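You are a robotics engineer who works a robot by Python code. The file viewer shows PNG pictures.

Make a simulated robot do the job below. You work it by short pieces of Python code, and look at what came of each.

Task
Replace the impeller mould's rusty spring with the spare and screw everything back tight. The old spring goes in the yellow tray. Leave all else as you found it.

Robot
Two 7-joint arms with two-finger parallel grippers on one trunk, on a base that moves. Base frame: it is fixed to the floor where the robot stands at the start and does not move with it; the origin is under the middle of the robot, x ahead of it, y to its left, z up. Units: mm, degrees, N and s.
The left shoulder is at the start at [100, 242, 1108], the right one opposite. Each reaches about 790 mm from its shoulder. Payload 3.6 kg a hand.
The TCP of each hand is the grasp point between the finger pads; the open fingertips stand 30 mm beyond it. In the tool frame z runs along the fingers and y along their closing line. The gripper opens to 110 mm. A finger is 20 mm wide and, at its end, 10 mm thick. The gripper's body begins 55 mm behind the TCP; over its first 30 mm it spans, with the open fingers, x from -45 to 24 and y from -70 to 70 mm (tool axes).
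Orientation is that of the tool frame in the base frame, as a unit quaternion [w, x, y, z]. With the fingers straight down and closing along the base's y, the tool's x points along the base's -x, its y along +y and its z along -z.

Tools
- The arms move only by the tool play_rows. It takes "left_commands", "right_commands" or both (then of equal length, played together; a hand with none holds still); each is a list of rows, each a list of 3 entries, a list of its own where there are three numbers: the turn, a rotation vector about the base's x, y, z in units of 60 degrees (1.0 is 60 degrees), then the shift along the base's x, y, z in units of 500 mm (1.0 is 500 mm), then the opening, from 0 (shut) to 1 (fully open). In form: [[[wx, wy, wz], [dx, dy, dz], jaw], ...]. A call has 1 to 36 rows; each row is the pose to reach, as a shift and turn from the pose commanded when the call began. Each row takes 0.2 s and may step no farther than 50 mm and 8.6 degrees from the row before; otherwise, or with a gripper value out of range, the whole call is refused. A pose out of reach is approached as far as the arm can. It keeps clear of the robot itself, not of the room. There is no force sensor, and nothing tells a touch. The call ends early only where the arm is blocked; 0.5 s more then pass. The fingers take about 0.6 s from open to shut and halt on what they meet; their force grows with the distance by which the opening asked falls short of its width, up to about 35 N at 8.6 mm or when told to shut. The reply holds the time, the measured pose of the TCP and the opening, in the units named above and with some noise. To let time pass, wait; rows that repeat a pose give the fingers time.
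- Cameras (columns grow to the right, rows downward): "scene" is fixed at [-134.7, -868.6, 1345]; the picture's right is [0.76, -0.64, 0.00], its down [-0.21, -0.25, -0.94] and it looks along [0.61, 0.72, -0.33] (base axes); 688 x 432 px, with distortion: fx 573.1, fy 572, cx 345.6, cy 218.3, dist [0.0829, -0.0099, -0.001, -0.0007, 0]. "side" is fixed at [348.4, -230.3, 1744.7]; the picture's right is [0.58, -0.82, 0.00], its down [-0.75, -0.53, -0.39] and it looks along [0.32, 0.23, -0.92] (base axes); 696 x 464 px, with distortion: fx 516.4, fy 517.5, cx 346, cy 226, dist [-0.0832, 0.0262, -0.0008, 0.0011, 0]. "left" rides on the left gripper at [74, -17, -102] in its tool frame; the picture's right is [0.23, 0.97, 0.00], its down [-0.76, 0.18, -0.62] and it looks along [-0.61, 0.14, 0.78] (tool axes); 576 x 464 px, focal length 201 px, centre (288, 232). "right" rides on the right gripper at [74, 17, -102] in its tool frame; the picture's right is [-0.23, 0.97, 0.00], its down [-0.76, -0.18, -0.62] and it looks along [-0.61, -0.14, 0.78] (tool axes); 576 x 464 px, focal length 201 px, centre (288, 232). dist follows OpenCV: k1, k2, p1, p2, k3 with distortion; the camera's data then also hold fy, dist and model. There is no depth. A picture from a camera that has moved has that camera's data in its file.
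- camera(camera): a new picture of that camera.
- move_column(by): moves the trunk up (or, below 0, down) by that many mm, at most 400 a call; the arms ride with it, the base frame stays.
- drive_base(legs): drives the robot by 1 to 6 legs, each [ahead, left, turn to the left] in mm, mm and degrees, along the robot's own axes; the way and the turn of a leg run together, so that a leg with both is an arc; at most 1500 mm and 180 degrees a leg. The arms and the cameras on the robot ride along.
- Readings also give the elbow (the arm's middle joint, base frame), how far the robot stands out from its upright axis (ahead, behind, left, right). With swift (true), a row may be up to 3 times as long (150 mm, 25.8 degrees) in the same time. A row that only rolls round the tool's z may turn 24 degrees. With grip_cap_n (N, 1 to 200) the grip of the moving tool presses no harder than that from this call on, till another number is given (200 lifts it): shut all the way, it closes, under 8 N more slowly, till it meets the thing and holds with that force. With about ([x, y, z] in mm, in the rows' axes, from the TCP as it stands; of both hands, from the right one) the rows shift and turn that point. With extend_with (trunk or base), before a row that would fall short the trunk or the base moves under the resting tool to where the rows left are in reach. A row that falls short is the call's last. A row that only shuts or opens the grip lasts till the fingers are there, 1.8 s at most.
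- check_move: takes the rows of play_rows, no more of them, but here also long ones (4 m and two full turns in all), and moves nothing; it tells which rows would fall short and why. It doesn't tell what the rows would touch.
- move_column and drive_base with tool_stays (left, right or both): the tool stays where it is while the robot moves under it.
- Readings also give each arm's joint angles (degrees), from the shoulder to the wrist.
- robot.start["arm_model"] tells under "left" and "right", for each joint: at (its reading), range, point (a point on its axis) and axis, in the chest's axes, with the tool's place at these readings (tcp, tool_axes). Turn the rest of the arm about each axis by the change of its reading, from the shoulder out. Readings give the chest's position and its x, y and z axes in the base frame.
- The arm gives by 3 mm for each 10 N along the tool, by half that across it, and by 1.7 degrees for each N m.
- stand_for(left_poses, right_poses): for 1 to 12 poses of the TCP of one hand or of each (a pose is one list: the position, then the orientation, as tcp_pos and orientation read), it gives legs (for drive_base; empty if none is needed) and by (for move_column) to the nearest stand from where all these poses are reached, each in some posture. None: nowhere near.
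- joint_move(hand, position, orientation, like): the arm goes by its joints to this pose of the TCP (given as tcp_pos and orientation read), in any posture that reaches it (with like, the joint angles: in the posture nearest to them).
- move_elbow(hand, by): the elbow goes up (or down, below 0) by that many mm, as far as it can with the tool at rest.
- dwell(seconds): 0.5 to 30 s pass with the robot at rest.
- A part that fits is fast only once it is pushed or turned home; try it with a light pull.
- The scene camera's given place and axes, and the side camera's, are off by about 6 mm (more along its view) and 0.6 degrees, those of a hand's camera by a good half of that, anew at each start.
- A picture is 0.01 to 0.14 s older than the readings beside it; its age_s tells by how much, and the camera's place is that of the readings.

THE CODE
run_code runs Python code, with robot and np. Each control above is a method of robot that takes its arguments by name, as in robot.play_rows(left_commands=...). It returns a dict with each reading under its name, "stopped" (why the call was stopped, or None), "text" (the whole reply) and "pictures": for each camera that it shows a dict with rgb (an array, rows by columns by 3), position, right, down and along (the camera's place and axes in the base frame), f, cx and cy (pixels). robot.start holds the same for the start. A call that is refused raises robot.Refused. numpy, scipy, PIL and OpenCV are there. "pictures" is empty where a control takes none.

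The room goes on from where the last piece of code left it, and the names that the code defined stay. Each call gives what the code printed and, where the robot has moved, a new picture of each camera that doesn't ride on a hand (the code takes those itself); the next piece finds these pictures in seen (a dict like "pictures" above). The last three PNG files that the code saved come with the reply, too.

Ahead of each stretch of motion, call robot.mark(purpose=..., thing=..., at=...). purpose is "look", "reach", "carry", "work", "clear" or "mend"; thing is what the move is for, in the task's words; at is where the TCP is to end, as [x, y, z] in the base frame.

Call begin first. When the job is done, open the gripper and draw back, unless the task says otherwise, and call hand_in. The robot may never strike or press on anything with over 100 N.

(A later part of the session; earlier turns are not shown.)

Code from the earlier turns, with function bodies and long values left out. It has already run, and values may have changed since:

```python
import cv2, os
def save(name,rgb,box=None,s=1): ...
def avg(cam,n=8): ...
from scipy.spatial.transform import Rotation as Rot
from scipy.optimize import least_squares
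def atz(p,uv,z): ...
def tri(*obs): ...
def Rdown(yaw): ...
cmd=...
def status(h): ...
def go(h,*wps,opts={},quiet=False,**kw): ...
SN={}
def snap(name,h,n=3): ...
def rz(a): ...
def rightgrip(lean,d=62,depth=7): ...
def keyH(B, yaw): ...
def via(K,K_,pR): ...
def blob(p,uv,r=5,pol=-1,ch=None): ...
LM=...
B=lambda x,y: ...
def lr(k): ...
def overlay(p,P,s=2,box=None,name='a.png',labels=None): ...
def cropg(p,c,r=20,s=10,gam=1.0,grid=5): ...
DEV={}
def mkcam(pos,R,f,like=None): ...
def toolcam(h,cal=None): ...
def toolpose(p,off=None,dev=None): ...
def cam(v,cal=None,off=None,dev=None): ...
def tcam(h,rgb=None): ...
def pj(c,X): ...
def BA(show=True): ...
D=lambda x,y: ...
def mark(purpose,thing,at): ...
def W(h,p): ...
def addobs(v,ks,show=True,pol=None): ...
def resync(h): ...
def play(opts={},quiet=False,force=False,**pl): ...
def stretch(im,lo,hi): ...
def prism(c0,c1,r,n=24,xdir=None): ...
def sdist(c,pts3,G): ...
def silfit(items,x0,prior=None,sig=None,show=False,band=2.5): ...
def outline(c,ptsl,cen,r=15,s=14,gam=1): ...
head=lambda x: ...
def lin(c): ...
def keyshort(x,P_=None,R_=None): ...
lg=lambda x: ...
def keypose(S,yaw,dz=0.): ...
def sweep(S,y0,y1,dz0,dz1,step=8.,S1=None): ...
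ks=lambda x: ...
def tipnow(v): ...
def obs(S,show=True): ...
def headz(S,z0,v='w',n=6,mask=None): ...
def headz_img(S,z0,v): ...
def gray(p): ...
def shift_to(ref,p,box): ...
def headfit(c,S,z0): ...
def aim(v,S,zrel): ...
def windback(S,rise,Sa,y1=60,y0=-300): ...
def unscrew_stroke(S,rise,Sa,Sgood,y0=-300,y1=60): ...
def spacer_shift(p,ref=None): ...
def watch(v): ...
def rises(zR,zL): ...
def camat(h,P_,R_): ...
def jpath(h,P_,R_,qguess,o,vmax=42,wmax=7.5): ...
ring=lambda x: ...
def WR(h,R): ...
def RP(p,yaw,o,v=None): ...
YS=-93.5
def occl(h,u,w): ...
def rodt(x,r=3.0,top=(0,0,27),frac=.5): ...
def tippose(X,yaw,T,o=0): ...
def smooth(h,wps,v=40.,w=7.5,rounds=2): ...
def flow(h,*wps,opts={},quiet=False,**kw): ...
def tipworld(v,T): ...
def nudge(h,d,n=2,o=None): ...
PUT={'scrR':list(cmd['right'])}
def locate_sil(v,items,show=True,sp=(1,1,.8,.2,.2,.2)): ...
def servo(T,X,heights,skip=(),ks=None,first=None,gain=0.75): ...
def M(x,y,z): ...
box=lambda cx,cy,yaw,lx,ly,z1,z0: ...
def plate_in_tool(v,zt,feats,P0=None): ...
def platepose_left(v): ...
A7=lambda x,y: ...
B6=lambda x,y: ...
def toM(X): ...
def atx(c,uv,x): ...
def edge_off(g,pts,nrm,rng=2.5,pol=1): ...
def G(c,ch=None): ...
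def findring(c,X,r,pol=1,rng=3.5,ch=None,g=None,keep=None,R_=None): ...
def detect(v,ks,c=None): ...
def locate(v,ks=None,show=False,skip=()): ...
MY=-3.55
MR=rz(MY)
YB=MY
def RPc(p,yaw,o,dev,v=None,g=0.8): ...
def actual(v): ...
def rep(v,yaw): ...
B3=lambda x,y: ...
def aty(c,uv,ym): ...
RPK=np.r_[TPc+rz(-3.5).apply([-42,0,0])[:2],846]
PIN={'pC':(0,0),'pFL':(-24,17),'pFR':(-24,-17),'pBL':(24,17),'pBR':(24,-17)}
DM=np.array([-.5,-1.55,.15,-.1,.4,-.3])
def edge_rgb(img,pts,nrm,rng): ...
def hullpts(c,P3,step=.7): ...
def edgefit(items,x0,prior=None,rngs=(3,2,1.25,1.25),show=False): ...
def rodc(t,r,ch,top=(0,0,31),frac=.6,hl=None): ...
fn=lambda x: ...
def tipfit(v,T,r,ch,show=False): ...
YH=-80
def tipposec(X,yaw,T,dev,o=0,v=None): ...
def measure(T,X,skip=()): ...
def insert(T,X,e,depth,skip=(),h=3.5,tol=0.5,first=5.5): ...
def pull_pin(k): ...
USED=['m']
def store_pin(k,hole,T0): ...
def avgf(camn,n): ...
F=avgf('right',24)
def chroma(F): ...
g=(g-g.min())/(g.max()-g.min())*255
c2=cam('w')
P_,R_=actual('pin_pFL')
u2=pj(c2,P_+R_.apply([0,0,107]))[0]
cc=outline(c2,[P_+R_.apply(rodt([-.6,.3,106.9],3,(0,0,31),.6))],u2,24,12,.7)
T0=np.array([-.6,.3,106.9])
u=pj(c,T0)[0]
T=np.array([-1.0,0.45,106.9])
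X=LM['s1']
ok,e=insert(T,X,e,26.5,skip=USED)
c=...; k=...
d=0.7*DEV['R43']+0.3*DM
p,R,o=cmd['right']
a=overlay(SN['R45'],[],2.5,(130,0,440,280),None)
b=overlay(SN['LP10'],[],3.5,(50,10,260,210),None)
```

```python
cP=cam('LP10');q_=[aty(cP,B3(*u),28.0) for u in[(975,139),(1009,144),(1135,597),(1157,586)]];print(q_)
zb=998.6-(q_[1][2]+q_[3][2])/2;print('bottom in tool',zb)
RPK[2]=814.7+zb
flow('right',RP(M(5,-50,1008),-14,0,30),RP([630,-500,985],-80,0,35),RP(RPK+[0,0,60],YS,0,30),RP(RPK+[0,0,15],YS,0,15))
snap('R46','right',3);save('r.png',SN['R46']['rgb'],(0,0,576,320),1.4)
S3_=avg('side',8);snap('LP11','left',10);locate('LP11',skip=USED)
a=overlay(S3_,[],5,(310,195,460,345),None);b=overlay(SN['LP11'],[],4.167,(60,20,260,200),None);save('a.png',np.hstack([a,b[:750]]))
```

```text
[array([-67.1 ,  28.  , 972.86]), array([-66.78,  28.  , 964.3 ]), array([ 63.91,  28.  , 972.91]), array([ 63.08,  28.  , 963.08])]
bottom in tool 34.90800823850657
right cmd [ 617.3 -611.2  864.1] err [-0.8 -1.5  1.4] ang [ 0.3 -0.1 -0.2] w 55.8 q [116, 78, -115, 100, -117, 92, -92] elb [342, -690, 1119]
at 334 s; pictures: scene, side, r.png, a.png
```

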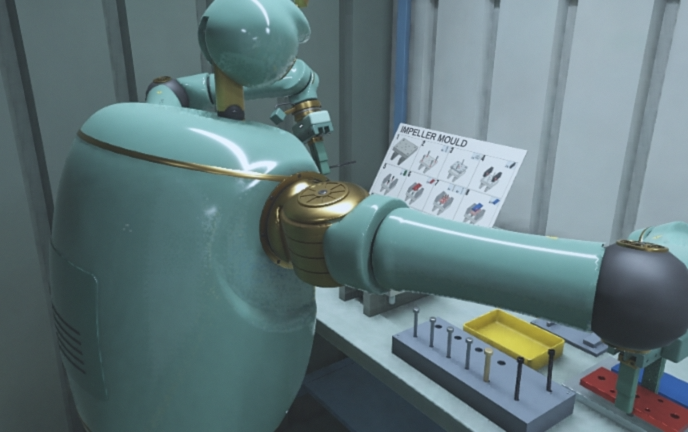

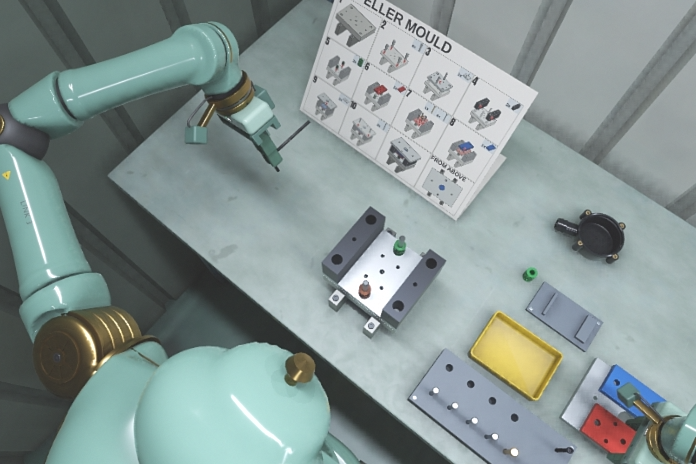

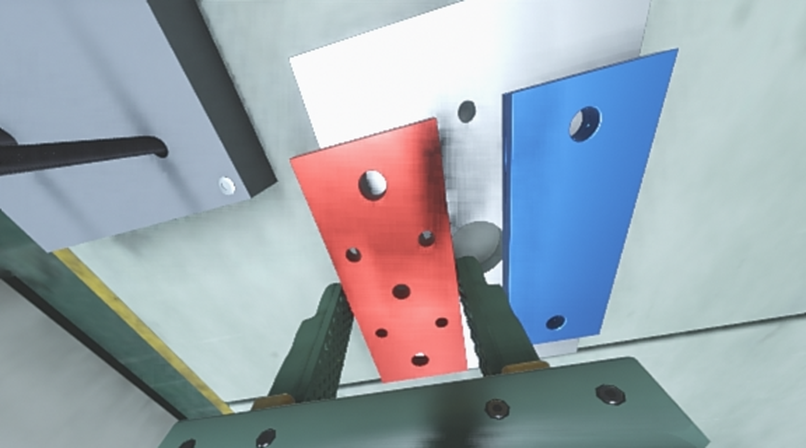

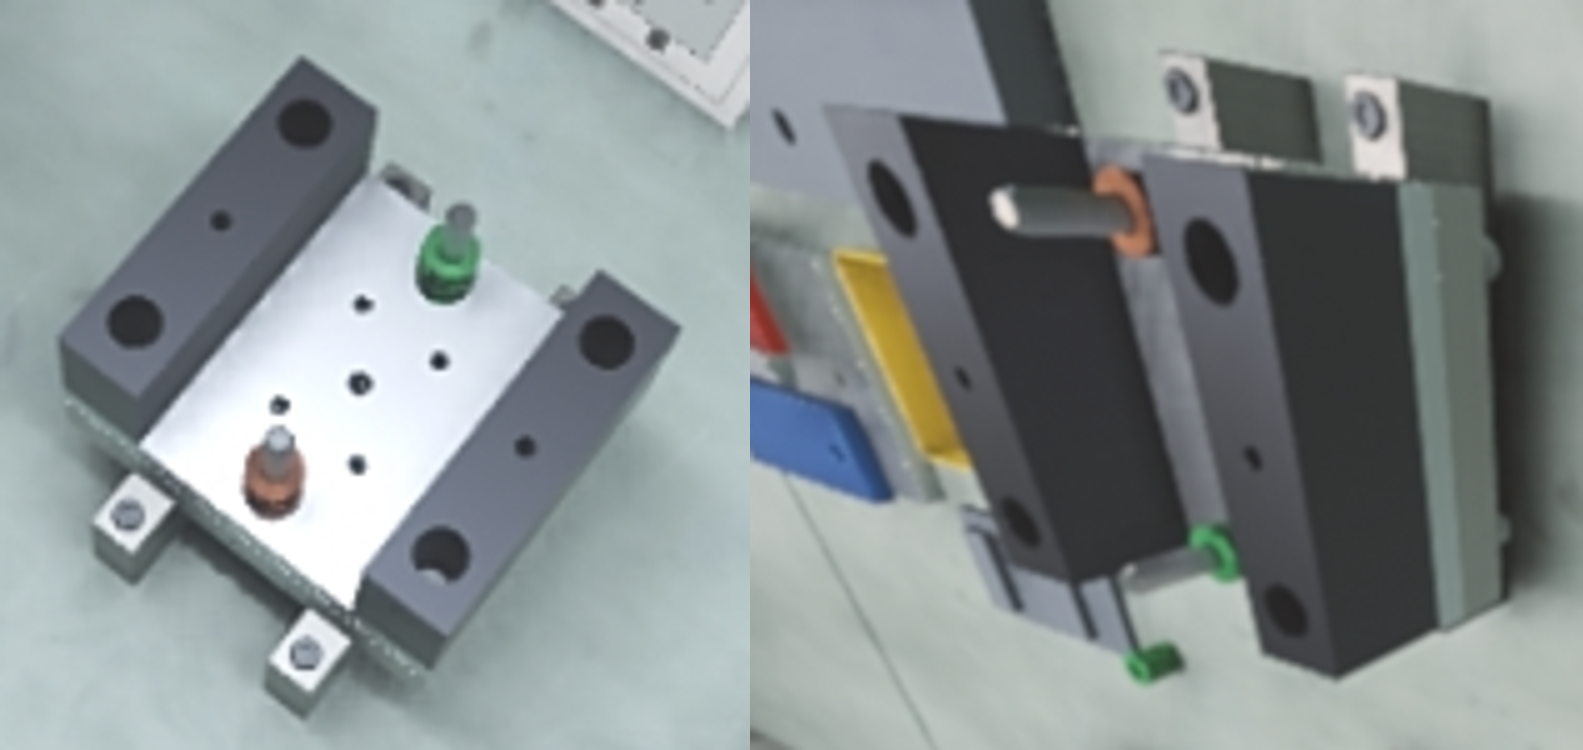

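```python
nudge('right',[0,0,-10.5],2);nudge('right',[0,0,-5.5],3);print(status('right'))
PUT['red']=list(cmd['right']);snap('R47','right',3)
mark('clear','red plate',cmd['right'][0]+[0,0,50])
go('right',(None,None,65),quiet=True);snap('R48','right',3)
nudge('right',[0,0,40],2);snap('R49','right',3)
mark('reach','rusty spring',M(-50,0,928))
flow('right',RP([612,-540,985],-80,50),RPc(M(-45,-40,1015),YB,36,DM,None,1),RPc(M(-49.8,0,990),YB,36,DM,12,1))
snap('R50','right',6);locate('R50',skip=USED,show=True);rep('R50',YB)
c=cam('R50');cP=cam('LP11');cS=dict(cam('S0'));cS['rgb']=S3_['rgb']
save('a.png',np.hstack([SN[v]['rgb'][:280,130:450] for v in('R47','R48','R49')]))
overlay(c,pj(c,[M(-49.8,0,948),M(-49.8,0,915),M(49.8,0,948)]+[M(x,y,888) for x,y in PIN.values()]),4,(170,80,400,290),'b.png')
```

```text
right cmd [ 617.3 -611.2  848.1] err [-0.5 -1.4  0.7] ang [ 0.3 -0.2 -0.1] w 55.8 q [114, 77, -115, 99, -116, 89, -91] elb [344, -688, 1112]
right cmd [ 569.  -115.9  989.3] err [ 0.6  0.5 -0.1] ang [-0.1  0.2 -0.2] w 35.6 q [123, 8, -97, 102, -102, 99, -116] elb [547, -404, 1208]
R50 {'spFL': 0.02, 'spFR': 0.06, 'big1': 0.06, 'big2': 0.07, 'big3': 0.09, 'big4': 0.08} dev [-0.01 -0.4  -0.44 -0.17  0.33 -0.23]
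  hand in mould frame [-49.38   1.18 989.41] ang [-0.07 -0.07  0.07]
at 342 s; pictures: scene, side, a.png, b.png
```

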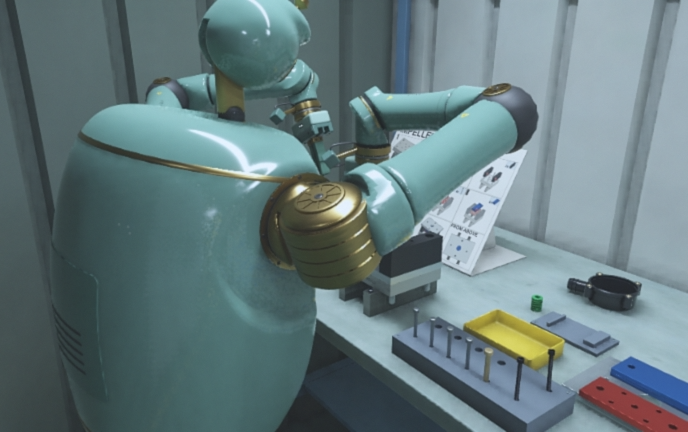

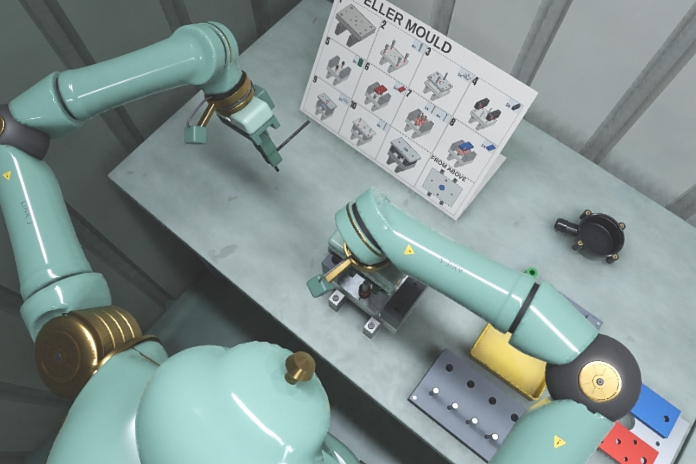

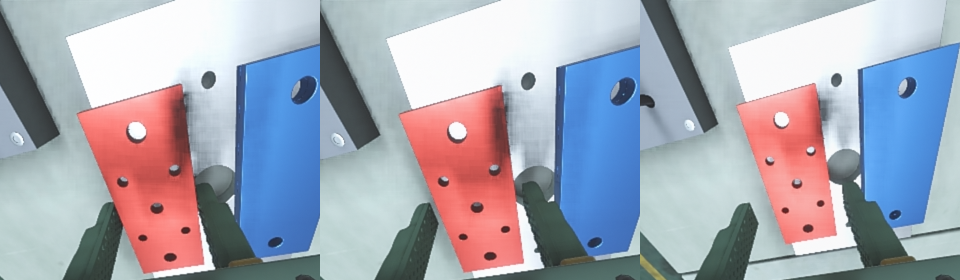

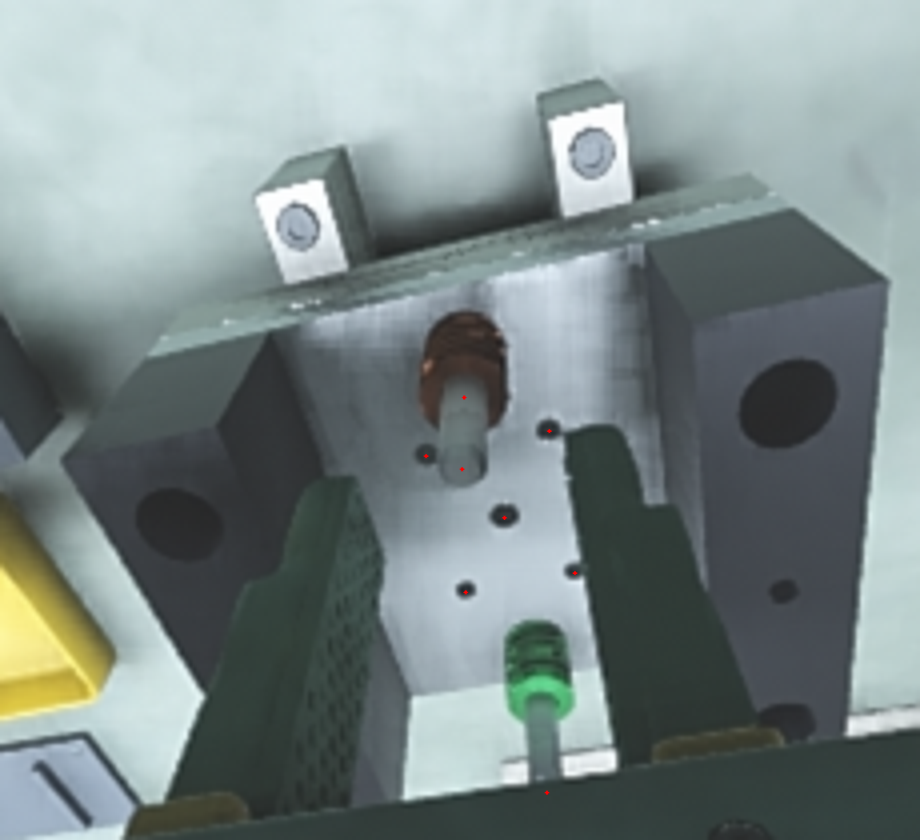

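```python
for k,(x,y) in PIN.items():
    r=findring(c,M(x,y,889),4.3 if k=='pC' else 3.3);r2=findring(cS,M(x,y,889),4.3 if k=='pC' else 3.3)
    if r and r2: X,e=tri((c,r[0]),(cS,r2[0]));print(k,toM(X),e,round(r[1],2))
d=0.7*DEV['R50']+0.3*DM
go('right',RPc(M(-49.8,0,955),YB,36,d,14,1),RPc(M(-49.8,0,932),YB,34,d,8,1))
go('right',(None,None,0),opts={'grip_cap_n':15})
snap('R51','right',4);locate('R51',skip=USED);rep('R51',YB)
TRAY=np.array([646,-395,801.5])
mark('carry','rusty spring',TRAY+[0,0,45])
p,R,o=cmd['right'];play(right=[(p+[0,0,z],R,0) for z in(2,6,12,20,30,42,54,66,76,82)])
snap('R52','right',5);locate('R52',skip=USED);rep('R52',YB);snap('LP12','left',6);locate('LP12',skip=USED)
a=overlay(SN['R52'],[],4,(210,100,370,260),None);b=overlay(SN['LP12'],[],4,(40,10,200,170),None);save('b.png',np.hstack([a,b]))
```

```text
pC [  0.3   -0.11 886.39] [0.2, 0.2] 1.0
pFL [-23.92  16.81 886.9 ] [0.0, 0.0] 1.0
pFR [-23.78 -17.13 886.49] [0.1, 0.1] 0.92
pBL [ 24.13  16.91 886.7 ] [0.1, 0.1] 0.72
pBR [ 24.04 -16.93 886.75] [0.0, 0.0] 1.0
right cmd [ 568.6 -116.7  931.7] err [-1.  -0.  -0.3] ang [-0.   0.3 -0.1] w 34.1 q [117, 7, -101, 104, -106, 93, -111] elb [558, -403, 1177]
right cmd [ 568.6 -116.7  931.7] err [-1.1 -0.4 -0.5] ang [-0.   0.4 -0.1] w 20.3 q [117, 7, -101, 104, -106, 93, -111] elb [558, -402, 1173]
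  hand in mould frame [-50.59  -0.63 932.18] ang [0.03 0.   0.12]
right cmd [ 568.6 -116.7 1013.7] err [-0.6 -1.8  0.7] ang [-0.2  0.4 -0.1] w 20.2 q [126, 8, -96, 101, -99, 101, -118] elb [539, -405, 1226]
  hand in mould frame [ -50.2    -0.94 1014.78] ang [-0.06 -0.01  0.08]
at 347 s; pictures: scene, side, b.png
```

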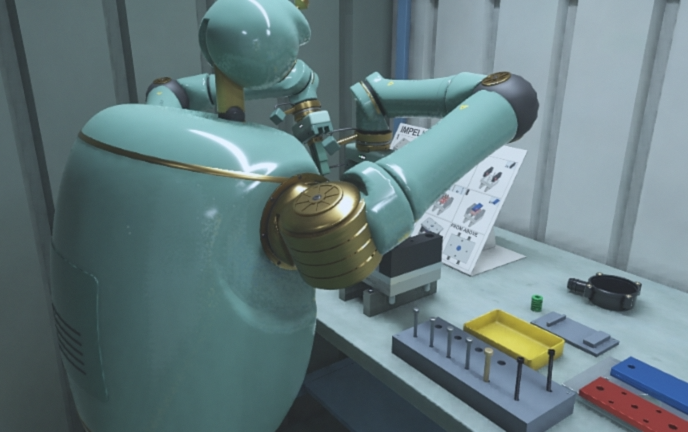

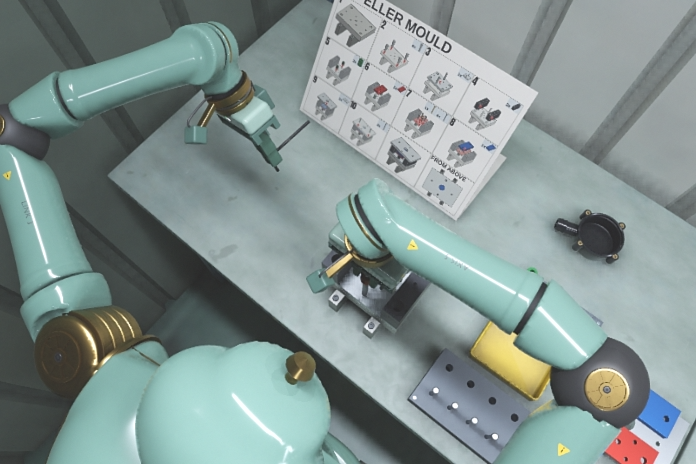

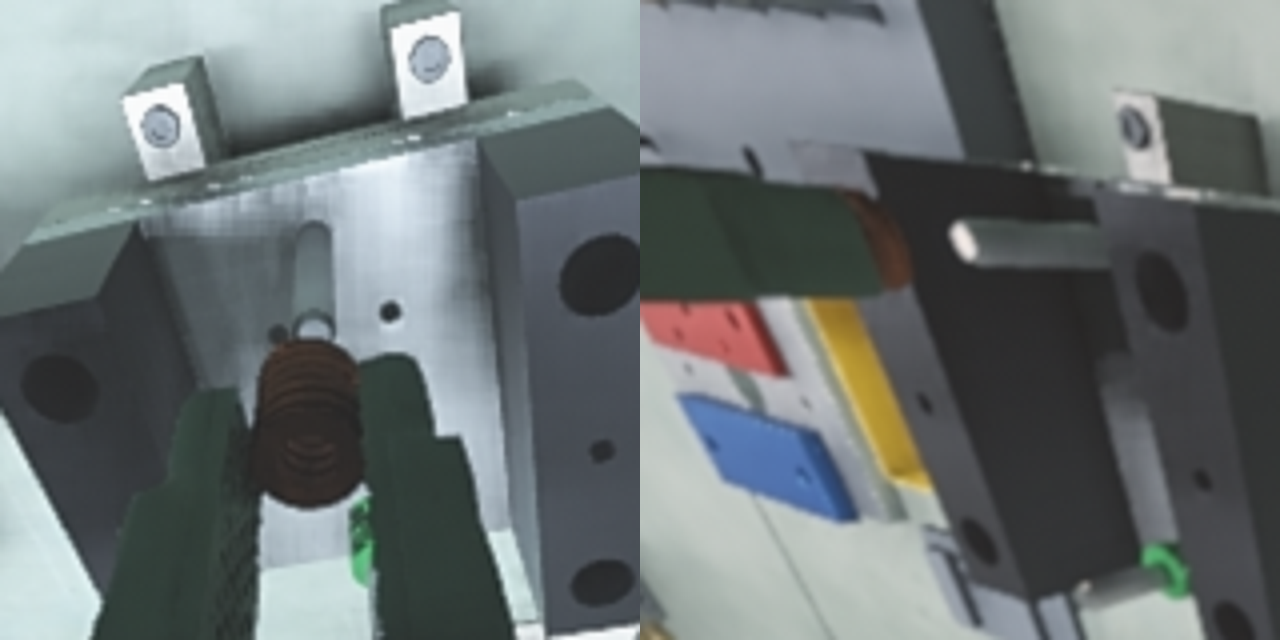

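```python
TRAY=np.array([646,-396,848.2]);YT=-40
flow('right',RP(M(-35,-110,1015),-15,0),RP(TRAY+[-5,15,90],YT,0),RP(TRAY+[0,0,25],YT,0,25),RP(TRAY+[0,0,5],YT,0,8),RP(TRAY,YT,0,3))
snap('t','right',3);a=cv2.resize(SN['t']['rgb'][:300],(768,400))
mark('clear','rusty spring',TRAY+[0,0,50])
go('right',(None,None,38),quiet=True)
SPR=LM['spring'].copy();print(SPR)
nudge('right',[0,0,35],2)
mark('reach','spare spring',[SPR[0],SPR[1],846])
flow('right',RP(TRAY+[30,10,65],YT,38),RP([SPR[0]-8,SPR[1],905],YT,38),RP([SPR[0],SPR[1],882],YT,38,12))
snap('R53','right',6)
save('a.png',np.hstack([a,cv2.resize(SN['R53']['rgb'][:300],(768,400))]))
c=cam('R53');save('b.png',outline(c,[prism(np.r_[SPR[:2],828.6],np.r_[SPR[:2],800.6],10.3),ring(np.r_[SPR[:2],828.6,5.5])],(287,185),30,9))
```

```text
right cmd [ 645.9 -396.7  847.7] err [-1.  -1.1  0.4] ang [ 0.3  0.1 -0.3] w 20.2 q [111, 50, -112, 108, -116, 86, -108] elb [472, -611, 1124]
[ 799.06 -346.04  828.15]
right cmd [ 799.  -346.7  881.5] err [-0.9 -1.5  1.8] ang [ 0.3  0.1 -0.3] w 38.3 q [109, 23, -109, 60, -105, 94, -133] elb [549, -487, 1127]
at 354 s; pictures: scene, side, a.png, b.png
```

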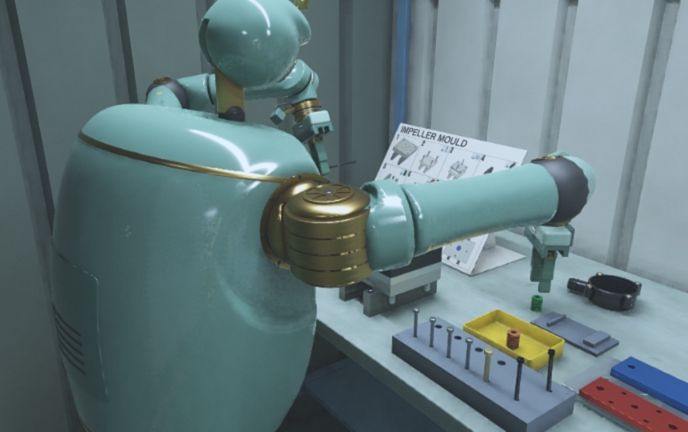

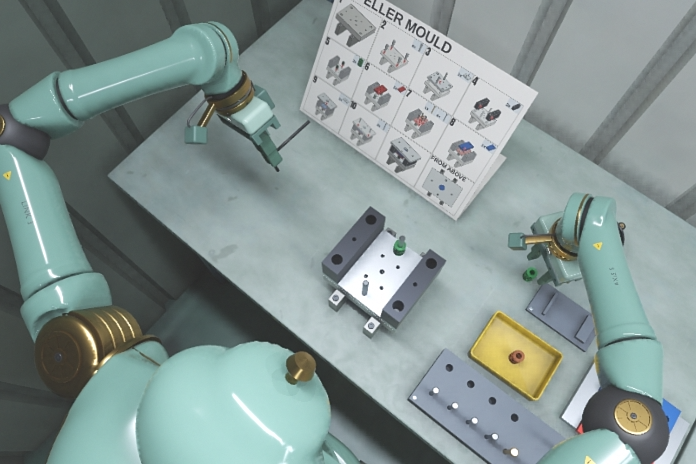

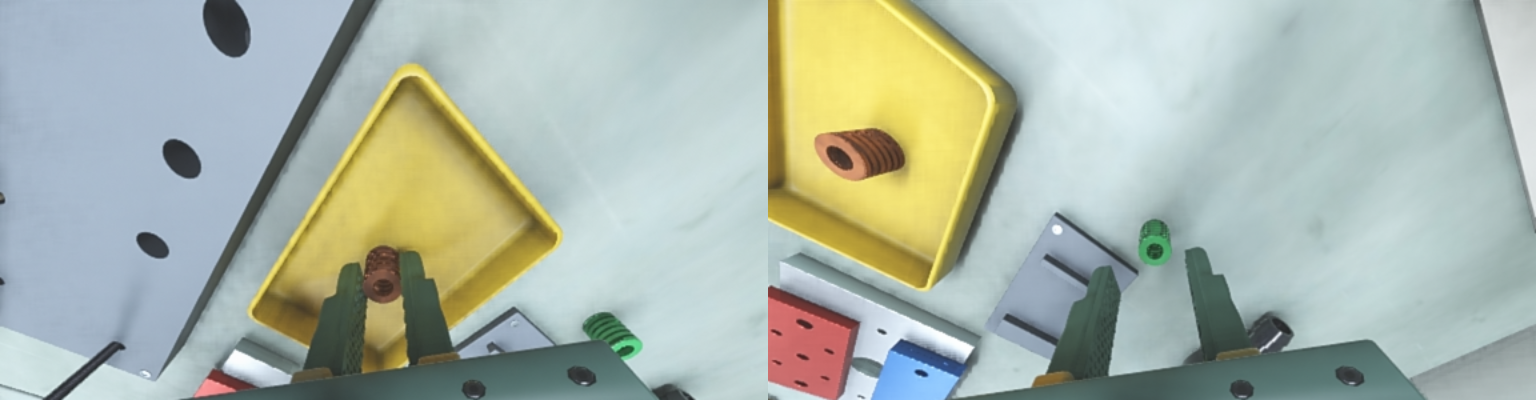

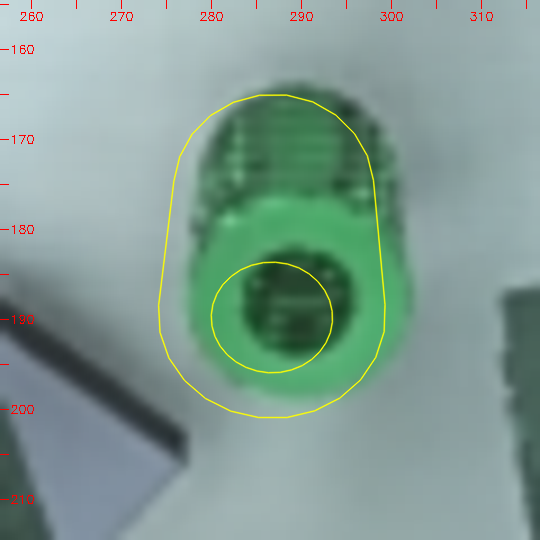

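```python
r=findring(c,np.r_[atz(c,(289.6,187.8),828.6)],5.3,1,ch=[0,1,0]);X=atz(c,r[0],828.6);print(X,r[1:])
go('right',RP([X[0],X[1],862],YT,36,10),RP([X[0],X[1],846],YT,34,6))
go('right',(None,None,0),opts={'grip_cap_n':15})
snap('R54','right',4)
mark('carry','spare spring',M(-50,0,932.5))
DF=np.array([-.5,-1.0,.2,-.1,.35,-.22])
flow('right',(cmd['right'][0]+[0,0,25],None,0,12),RP([750,-320,985],-32,0),RPc(M(-35,-45,1022),YB,0,DF,None,1),RPc(M(-49.8,0,1012),YB,0,DF,12,1))
snap('R55','right',6);locate('R55',skip=USED);rep('R55',YB);snap('LP13','left',8);locate('LP13',skip=USED)
ct=tcam('right',SN['R55']['rgb'])
r=findring(ct,np.array([0,0,17.5]),5.3,1,ch=[0,1,0]);print('top hole in tool',atz(ct,r[0],17.5),r[1:])
P_,R_=actual('R55');c1,c2=cam('R55'),cam('LP13')
sp=lambda x:P_+R_.apply(prism([x[0],x[1],45.5+x[2]],[x[0],x[1],17.5+x[2]],10.2))
a=outline(c1,[sp([0,0,0]),prism(M(-49.8,0,948),M(-49.8,0,887),5)],(287,190),40,7);b=outline(c2,[sp([0,0,0]),prism(M(-49.8,0,948),M(-49.8,0,920),5)],(115,70),40,7);save('a.png',np.hstack([a,b]))
```

```text
[ 800.05 -343.37  828.6 ] (np.float64(1.0), np.float64(-0.1212907268059365))
right cmd [ 800.  -344.   845.5] err [ 0.1 -1.3  0.1] ang [ 0.3  0.5 -0.4] w 34.2 q [104, 22, -109, 57, -105, 90, -132] elb [551, -480, 1099]
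right cmd [ 800.  -344.   845.5] err [ 0.2 -0.7  0.5] ang [ 0.2  0.5 -0.4] w 19.8 q [104, 21, -109, 57, -105, 90, -133] elb [550, -478, 1102]
right cmd [ 569.  -116.4 1011.3] err [-1.3 -0.4  1. ] ang [ 0.1  0.5 -0.2] w 19.7 q [126, 8, -96, 100, -100, 101, -118] elb [536, -403, 1223]
  hand in mould frame [ -50.12   -0.19 1012.53] ang [ 0.06  0.18 -0.11]
top hole in tool [-0.54 -0.26 17.5 ] (np.float64(0.425), np.float64(-2.3530969098477383))
at 362 s; pictures: scene, side, a.png
```

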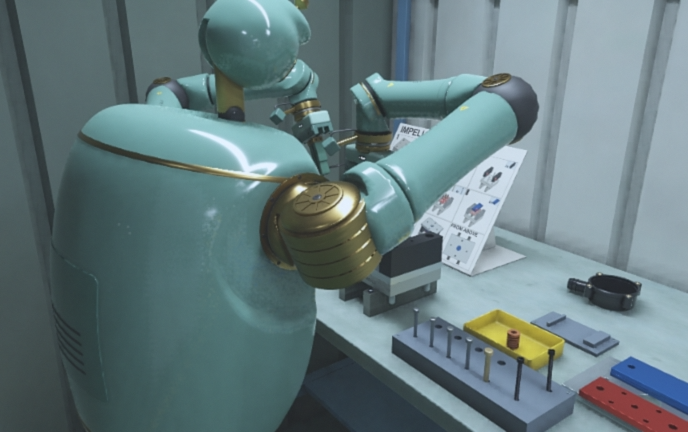

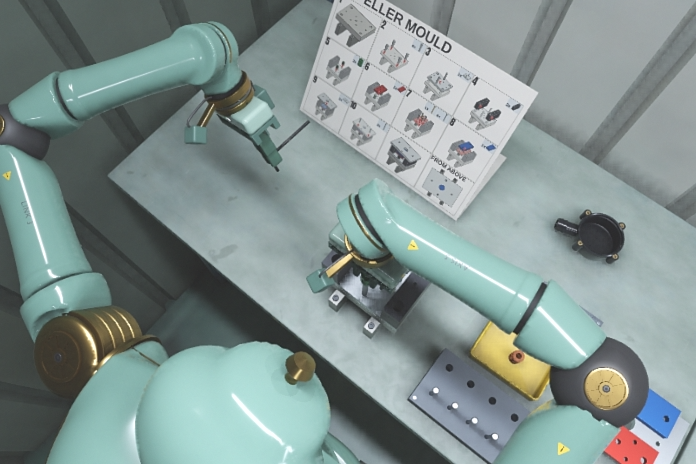

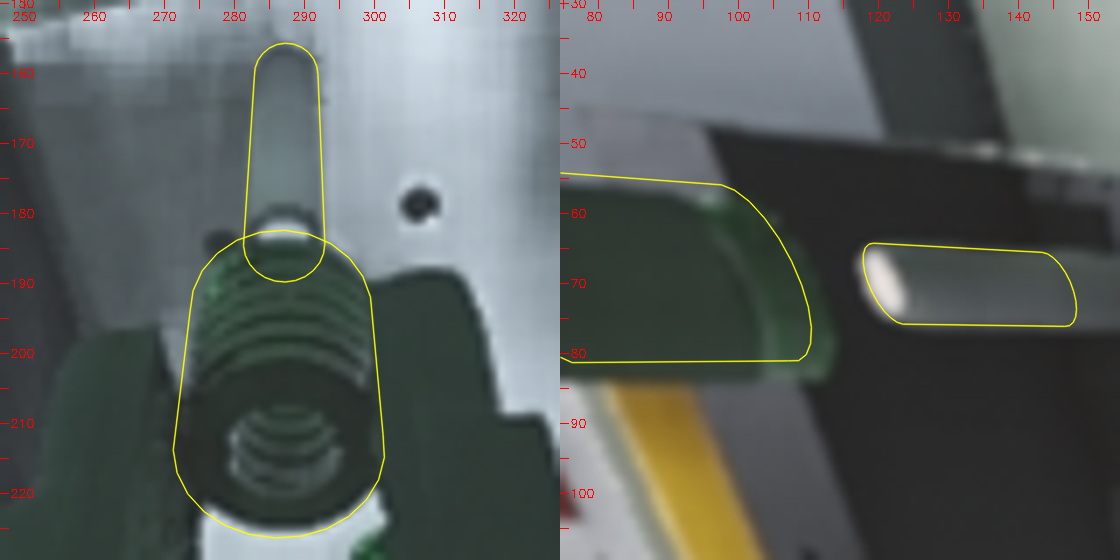

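```python
F1=avgf('right',16);F2=avgf('left',24)
def green(F): return np.dstack([(F[...,1]-0.5*(F[...,0]+F[...,2]))*8+40]*3)
c1g=dict(c1,rgb=F1);c2g=dict(c2,rgb=green(F2))
sp=lambda x:P_+R_.apply(prism([x[0],x[1],x[2]],[x[0],x[1],x[3]],x[4],32))
x=edgefit([(c1g,sp,lambda U:((U[:,1]<190)&(U[:,0]>279)&(U[:,0]<297))|((U[:,1]>222)&(np.abs(U[:,0]-286.5)<10))),(c2g,sp,lambda U:(U[:,0]>104))],[-1.5,0,48,18,10],prior=lambda x:[(x[4]-10)/.1],show=True);print(x)
rod=lambda x:prism(M(x[0],x[1],x[2]),M(x[0],x[1],886.7),x[3])
xr=edgefit([(dict(c1,rgb=F1),rod,lambda U:U[:,1]<178),(dict(c2,rgb=F2),rod,lambda U:(U[:,0]>124)&(U[:,0]<150)),(cam('R52'),rod,lambda U:U[:,1]<178)],[-49.8,0,946,5],prior=lambda x:[(x[2]-946)/.1],show=True);print('rod',xr)
sh=lambda F,lo,hi:stretch(F,lo,hi)
a=outline(dict(c1,rgb=sh(F1,20,130)),[sp(x),rod(xr)],(287,190),40,7);b=outline(dict(c2,rgb=sh(F2,25,100)),[sp(x),rod(xr)],(115,70),40,7)
xo=outline(dict(cam('LP12'),rgb=sh(SN['LP12']['rgb'],25,100)),[actual('R52')[0]+actual('R52')[1].apply(prism([-.8,0,45.5],[-.8,0,17.5],10))],(115,70),40,7)
save('a.png',np.hstack([a,b,xo]))
```

```text
med res px 0.057235416531867145
[-2.12  0.04 48.08 21.31 10.18]
  med res px 0.15419594308874948
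rod [-49.58  -0.12 946.01   5.19]
at 362 s; pictures: a.png
```

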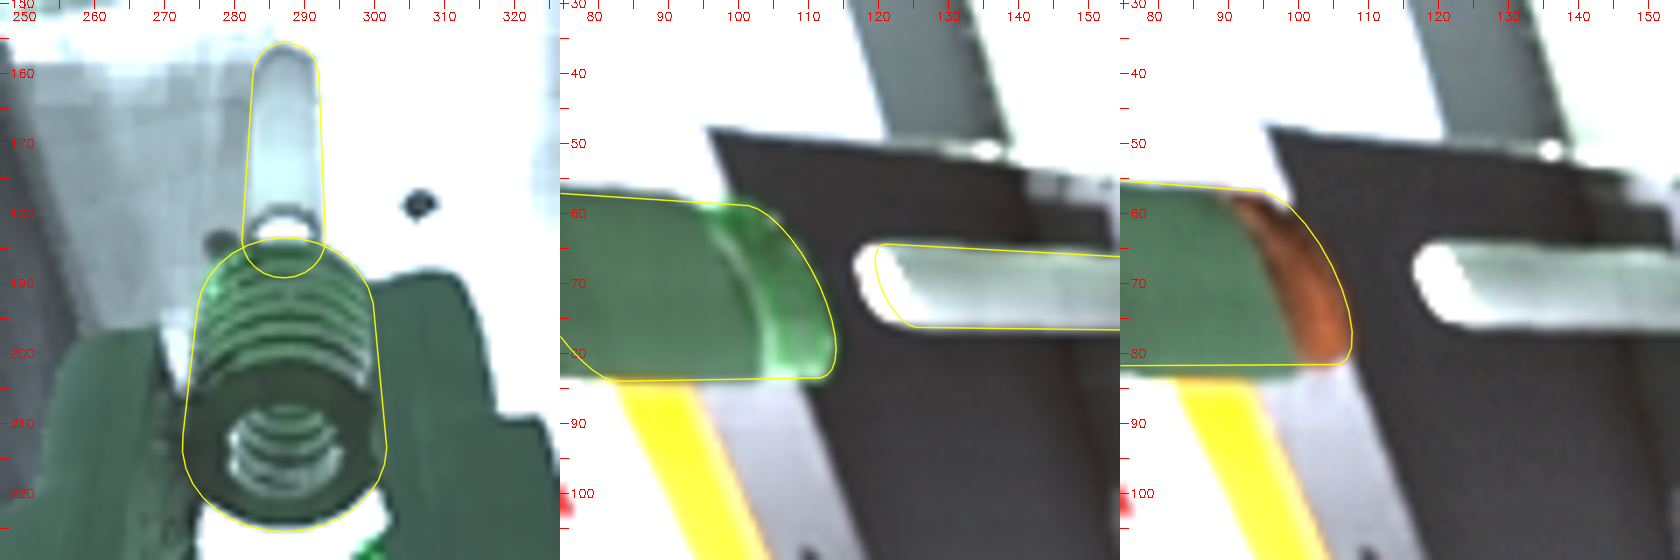

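```python
T=np.array([-2.1,0.04,48.1]);X=M(-49.65,-0.1,948.5)
e=tipworld('R55',T)-X;print(e)
ok,e=insert(T,X,e,57,skip=USED,first=7)
snap('w','left',4)
a=cropg(SN['t'],(287,200),40,6,.7);b=cropg(SN['w'],(135,72),40,6,.7);save('a.png',np.hstack([a,b]));print(ok,status('right'))
```

```text
[ 1.47 -0.1  15.92]
  above [ 0.81 -0.61  3.39]
  above [0.61 0.27 1.91]
  entered [-0.07 -0.17 -7.24]
  down [  0.6    0.31 -56.87]
True right cmd [ 567.2 -116.   938.8] err [-0.7  0.3  1.2] ang [ 0.   0.7 -0.4] w 19.7 q [118, 7, -101, 103, -105, 94, -111] elb [555, -398, 1182]
at 366 s; pictures: scene, side, a.png
```

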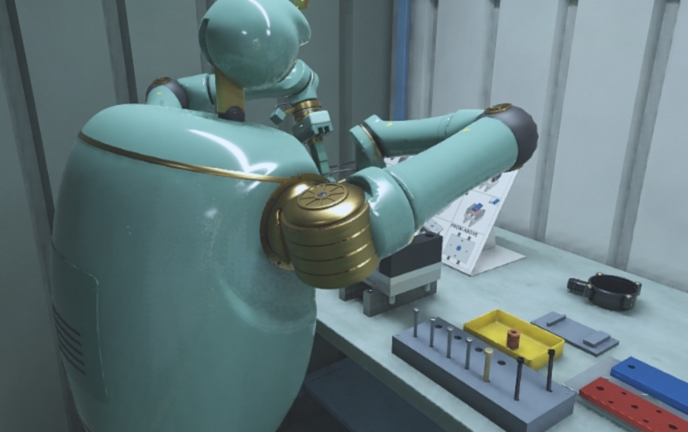

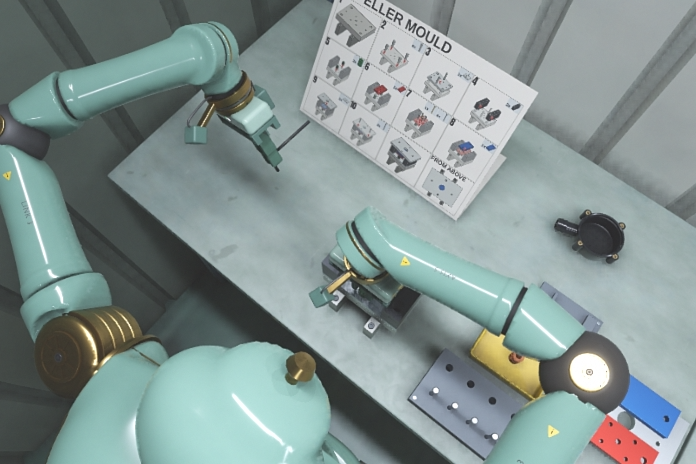

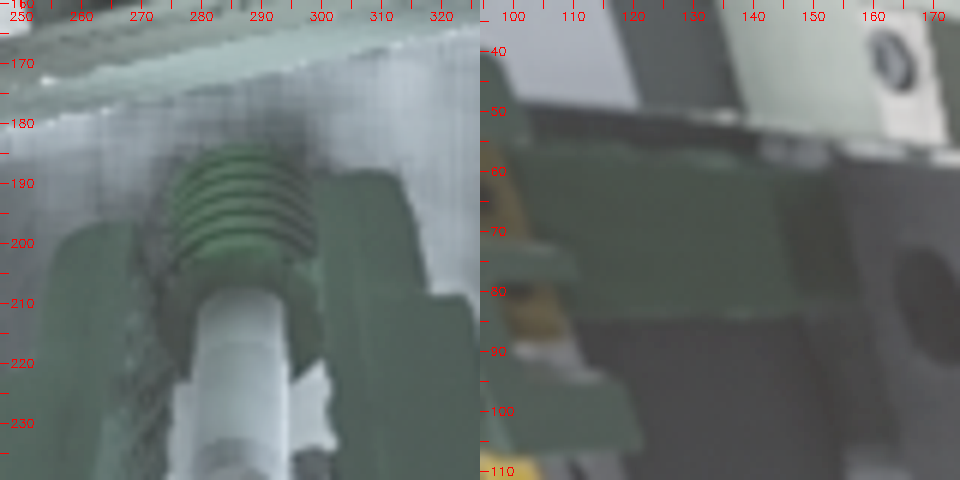

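```python
nudge('right',[-.3,-.1,-4.8],2)
mark('clear','spare spring',M(-50,0,995))
go('right',(None,None,36),quiet=True)
nudge('right',[0,0,58],3);snap('R56','right',4);locate('R56',skip=USED)
a=outline(cam('R56'),[prism(M(-49.6,0,915),M(-49.6,0,886.7),10.2)],(295,215),60,4)
p,R,o=PUT['red'];mark('reach','red plate',p)
flow('right',RP(M(-40,-60,1010),-15,45),RP([612,-500,985],-80,65),(p+[0,0,60],R,65,30),(p+[0,0,25],R,65,12))
snap('R57','right',4)
save('a.png',np.hstack([a,cv2.resize(SN['R57']['rgb'][:280,130:450],(548,480))]))
```

```text
right cmd [ 617.3 -611.2  873.1] err [-0.9 -1.6  1.5] ang [ 0.6  0.  -0.2] w 65.0 q [118, 78, -116, 100, -116, 94, -94] elb [342, -688, 1123]
at 372 s; pictures: scene, side, a.png
```

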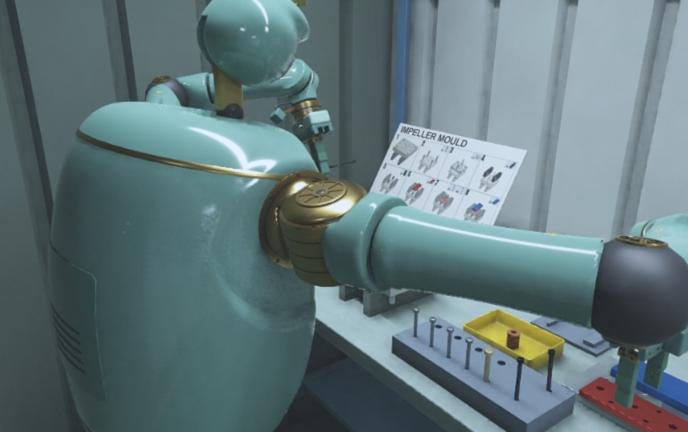

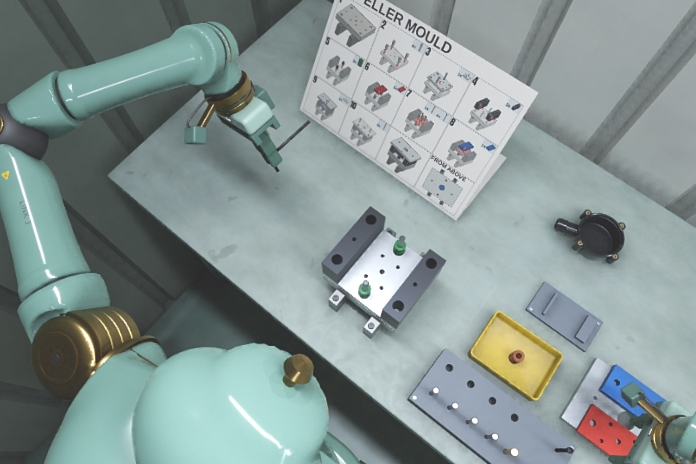

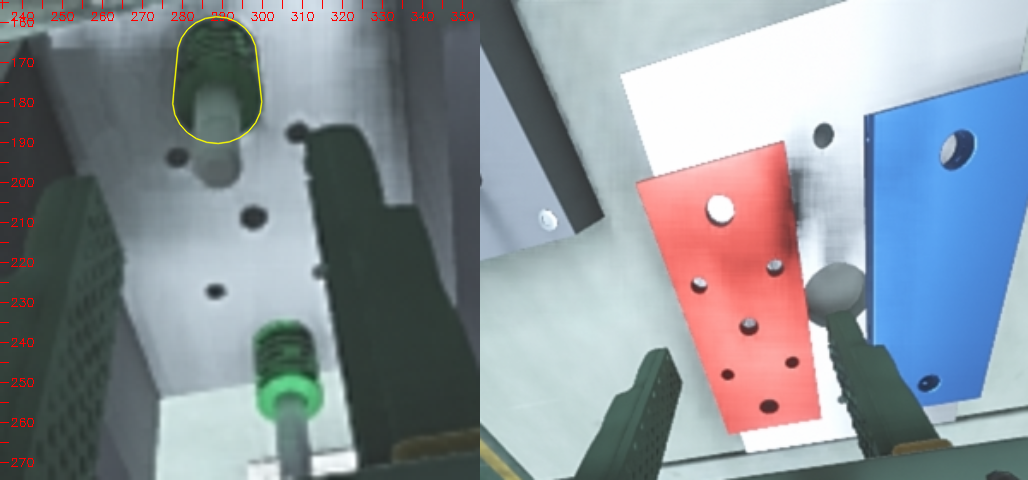

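```python
RODS=[(-49.7,0,5.4),(49.7,0,5.4)]
HOLES={'red':RODS+[(x,y,4.3 if k=='pC' else 3.3) for k,(x,y) in PIN.items()],'blue':RODS,'top':[(-49.7,0,5.5),(49.7,0,5.5),(0,62.9,3.3),(0,-62.9,3.3)]}
DIMS={'red':(130,56),'blue':(130,56),'top':(130,190)}
def plate_pose(v,name,P0,R0,show=True,zs=3.,ts=1.5):
    """pose of the plate's top face in the tool frame, from hole rims and outer edges"""
    p=SN[v];c=tcam('right',p['rgb']);img=c['rgb'].astype(float);x=np.zeros(6);lx,ly=DIMS[name]
    pts=[];tan=[]
    for hx,hy,r in HOLES[name]:
        for a in np.arange(24)*np.pi/12: pts.append([hx+r*np.cos(a),hy+r*np.sin(a),0]);tan.append([-np.sin(a),np.cos(a),0])
    nh=len(pts)
    for s in(-1,1):
        for t in np.arange(-lx/2+3,lx/2-2,3): pts.append([t,s*ly/2,0]);tan.append([1,0,0])
        for t in np.arange(-ly/2+3,ly/2-2,3): pts.append([s*lx/2,t,0]);tan.append([0,1,0])
    pts=np.array(pts,float);tan=np.array(tan,float)
    def W_(x,Q): return P0+x[:3]+(Rot.from_rotvec(np.radians(x[3:]))*R0).apply(Q)
    U=pj(c,W_(x,pts));vis=np.array([4<u[0]<571 and 4<u[1] and not occl('right',u,p['w']) for u in U])
    # outer edges whose side face is seen are left out
    cp=R0.inv().apply(c['position']-P0)
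    for i in range(nh,len(pts)):
        n=np.array([0,np.sign(pts[i,1]),0]) if tan[i,0] else np.array([np.sign(pts[i,0]),0,0])
        if (cp-pts[i])@n>0: vis[i]=False
    Q,Tn=pts[vis],tan[vis]
    for rg in(4,2.5,1.5,1.25,1.25):
        U=pj(c,W_(x,Q));t2=pj(c,W_(x,Q+Tn*.1))-U;n=np.c_[t2[:,1],-t2[:,0]];n/=np.linalg.norm(n,axis=1)[:,None]
        o,s=edge_rgb(img,U,n,rg);E=U+o[:,None]*n;w=np.clip(s/np.percentile(s,30),0,1)
        f=least_squares(lambda x:np.r_[((pj(c,W_(x,Q))-E)*n).sum(1)*w/.3,x/np.array([4,4,zs,ts,ts,2])],x,loss='cauchy',f_scale=1 if rg<2 else 4);x=f.x
    if show: print(' ',v,name,'pos',P0+x[:3],'rot',x[3:],'n',len(Q),'med px',round(np.median(np.abs(f.fun[:-6]))*.3,2))
    return P0+x[:3],Rot.from_rotvec(np.radians(x[3:]))*R0
RPL=Rdown(YB).inv()*MR
plate_pose('R45','red',np.array([.5,0,24.2]),RPL);plate_pose('R34','blue',np.array([0,.5,22.]),RPL)
Ph,Rh=plate_pose('R57','red',np.array([.5,0,49.2]),RPL)
p,R,o=PUT['red'];dz=Ph[2]-24.2
tgt=cmd['right'][0]+R.apply([Ph[0]*.7,Ph[1]*.7,dz]);print(tgt-p)
go('right',(tgt,R,65,7))
go('right',(None,None,0),opts={'grip_cap_n':25})
mark('carry','red plate',M(0,0,949))
nudge('right',[0,0,25],3)
snap('R58','right',5);PR=plate_pose('R58','red',np.array([0,0,24.2]),RPL)
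```

```text
R45 red pos [ 0.67  0.12 24.68] rot [-0.51  0.02 -0.24] n 217 med px 0.24
  R34 blue pos [ 0.68 -0.01 21.83] rot [-3.12  0.12  0.1 ] n 94 med px 0.1
  R57 red pos [ 0.25 -0.1  52.27] rot [ 0.04 -0.96 -0.14] n 269 med px 0.16
[-0.03  0.13 -3.07]
right cmd [ 617.3 -611.1  845. ] err [-1.2 -1.3  1.6] ang [ 0.4 -0.1 -0.1] w 65.0 q [114, 77, -116, 99, -115, 88, -91] elb [348, -686, 1115]
right cmd [ 617.3 -611.1  845. ] err [-1.3 -1.2  1.2] ang [ 0.5 -0.1 -0.1] w 55.3 q [114, 77, -116, 99, -115, 88, -91] elb [348, -686, 1115]
  R58 red pos [ 0.09  0.12 23.11] rot [-0.48 -0.63 -0.1 ] n 214 med px 0.18
at 376 s; pictures: scene, side
```

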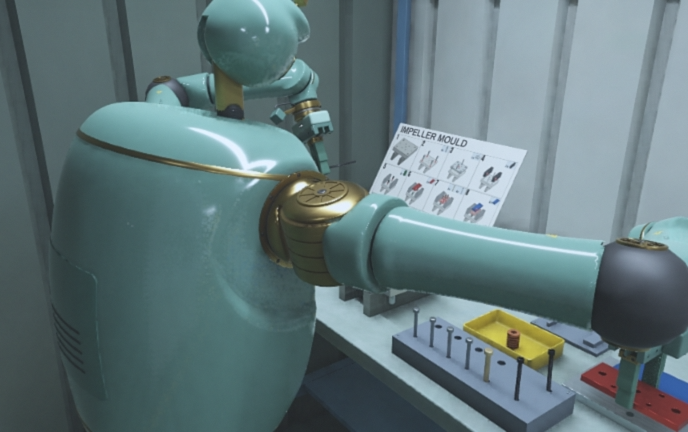

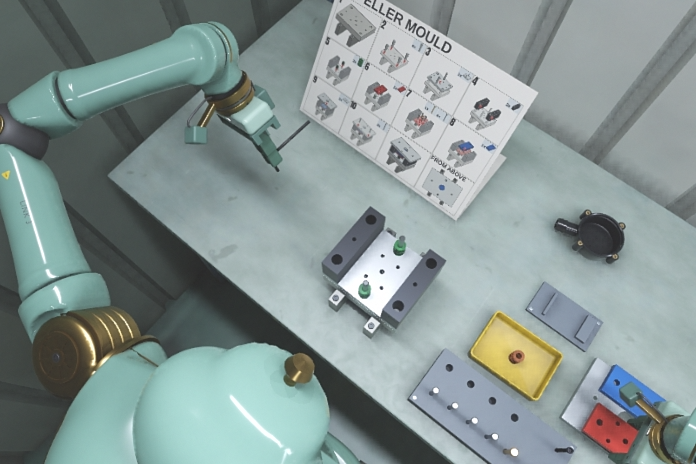

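```python
def hand_for(Pp,Rp,inh):
    Rh=Rp*inh[1].inv();return np.array(Pp)-Rh.apply(inh[0]),Rh
def cmd_for(Ph,Rh,dev,o=0,v=None):
    t=(W('right',Ph)-dev[:3],Rot.from_rotvec(-np.radians(dev[3:]))*WR('right',Rh),o);return t if v is None else t+(v,)
def plate_err(inh,ztop,show=True):
    snap('t','right',4);locate('t',skip=USED);P_,R_=actual('t');Pp=P_+R_.apply(inh[0]);Rp=R_*inh[1]
    e=Pp-M(0,0,ztop);a=np.degrees((Rp*MR.inv()).as_rotvec())
    if show: print('  plate err',e,'ang',a)
    return e,a,Pp
def plate_move(inh,e,a,dz,n,g=.7):
    p,R,o=cmd['right'];dR=-g*np.radians(a);c=R.apply(inh[0]);out=[]
    for i in range(1,n+1):
        s=min(1,2*i/n);Ri=Rot.from_rotvec(dR*s);out.append((p+c-Ri.apply(c)+np.r_[-g*e[:2]*s,dz*i/n],Ri*R,o))
    play(quiet=True,right=out)
INH=(np.array([-.08,-.18,22.6]),Rot.from_rotvec(np.radians([0,-.62,.14]))*RPL)
h1=hand_for(M(0,0,990),MR,INH);h2=hand_for(M(0,0,974),MR,INH)
flow('right',RP([620,-560,960],YS+5,0,35),RP([622,-330,1012],-45,0,35),cmd_for(h1[0]+[0,-25,0],h1[1],DM,0,35),cmd_for(*h2,DM,0,10))
e,a,Pp=plate_err(INH,974)
plate_move(INH,e,a,-13-e[2],3);e,a,Pp=plate_err(INH,961)
snap('w','left',4);locate('w',skip=USED)
bx=box(Pp[0],Pp[1],MY+a[2],130,56,Pp[2],Pp[2]-9.5)
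A_=overlay(SN['t'],pj(cam('t'),bx),2.5,(130,0,440,280),None);B_=overlay(SN['w'],pj(cam('w'),bx),3.5,(50,10,260,210),None);save('b.png',np.hstack([A_,B_]))
```

```text
right cmd [ 618.9 -118.8  995.9] err [-0.6 -1.5 -0.1] ang [ 0.1  0.4 -0.3] w 55.3 q [123, 7, -99, 91, -101, 101, -127] elb [544, -398, 1207]
  plate err [-0.13 -0.06  0.22] ang [ 0.09 -0.13  0.01]
  plate err [-0.51  0.22 -0.43] ang [ 0.07 -0.03 -0.01]
at 381 s; pictures: scene, side, b.png
```

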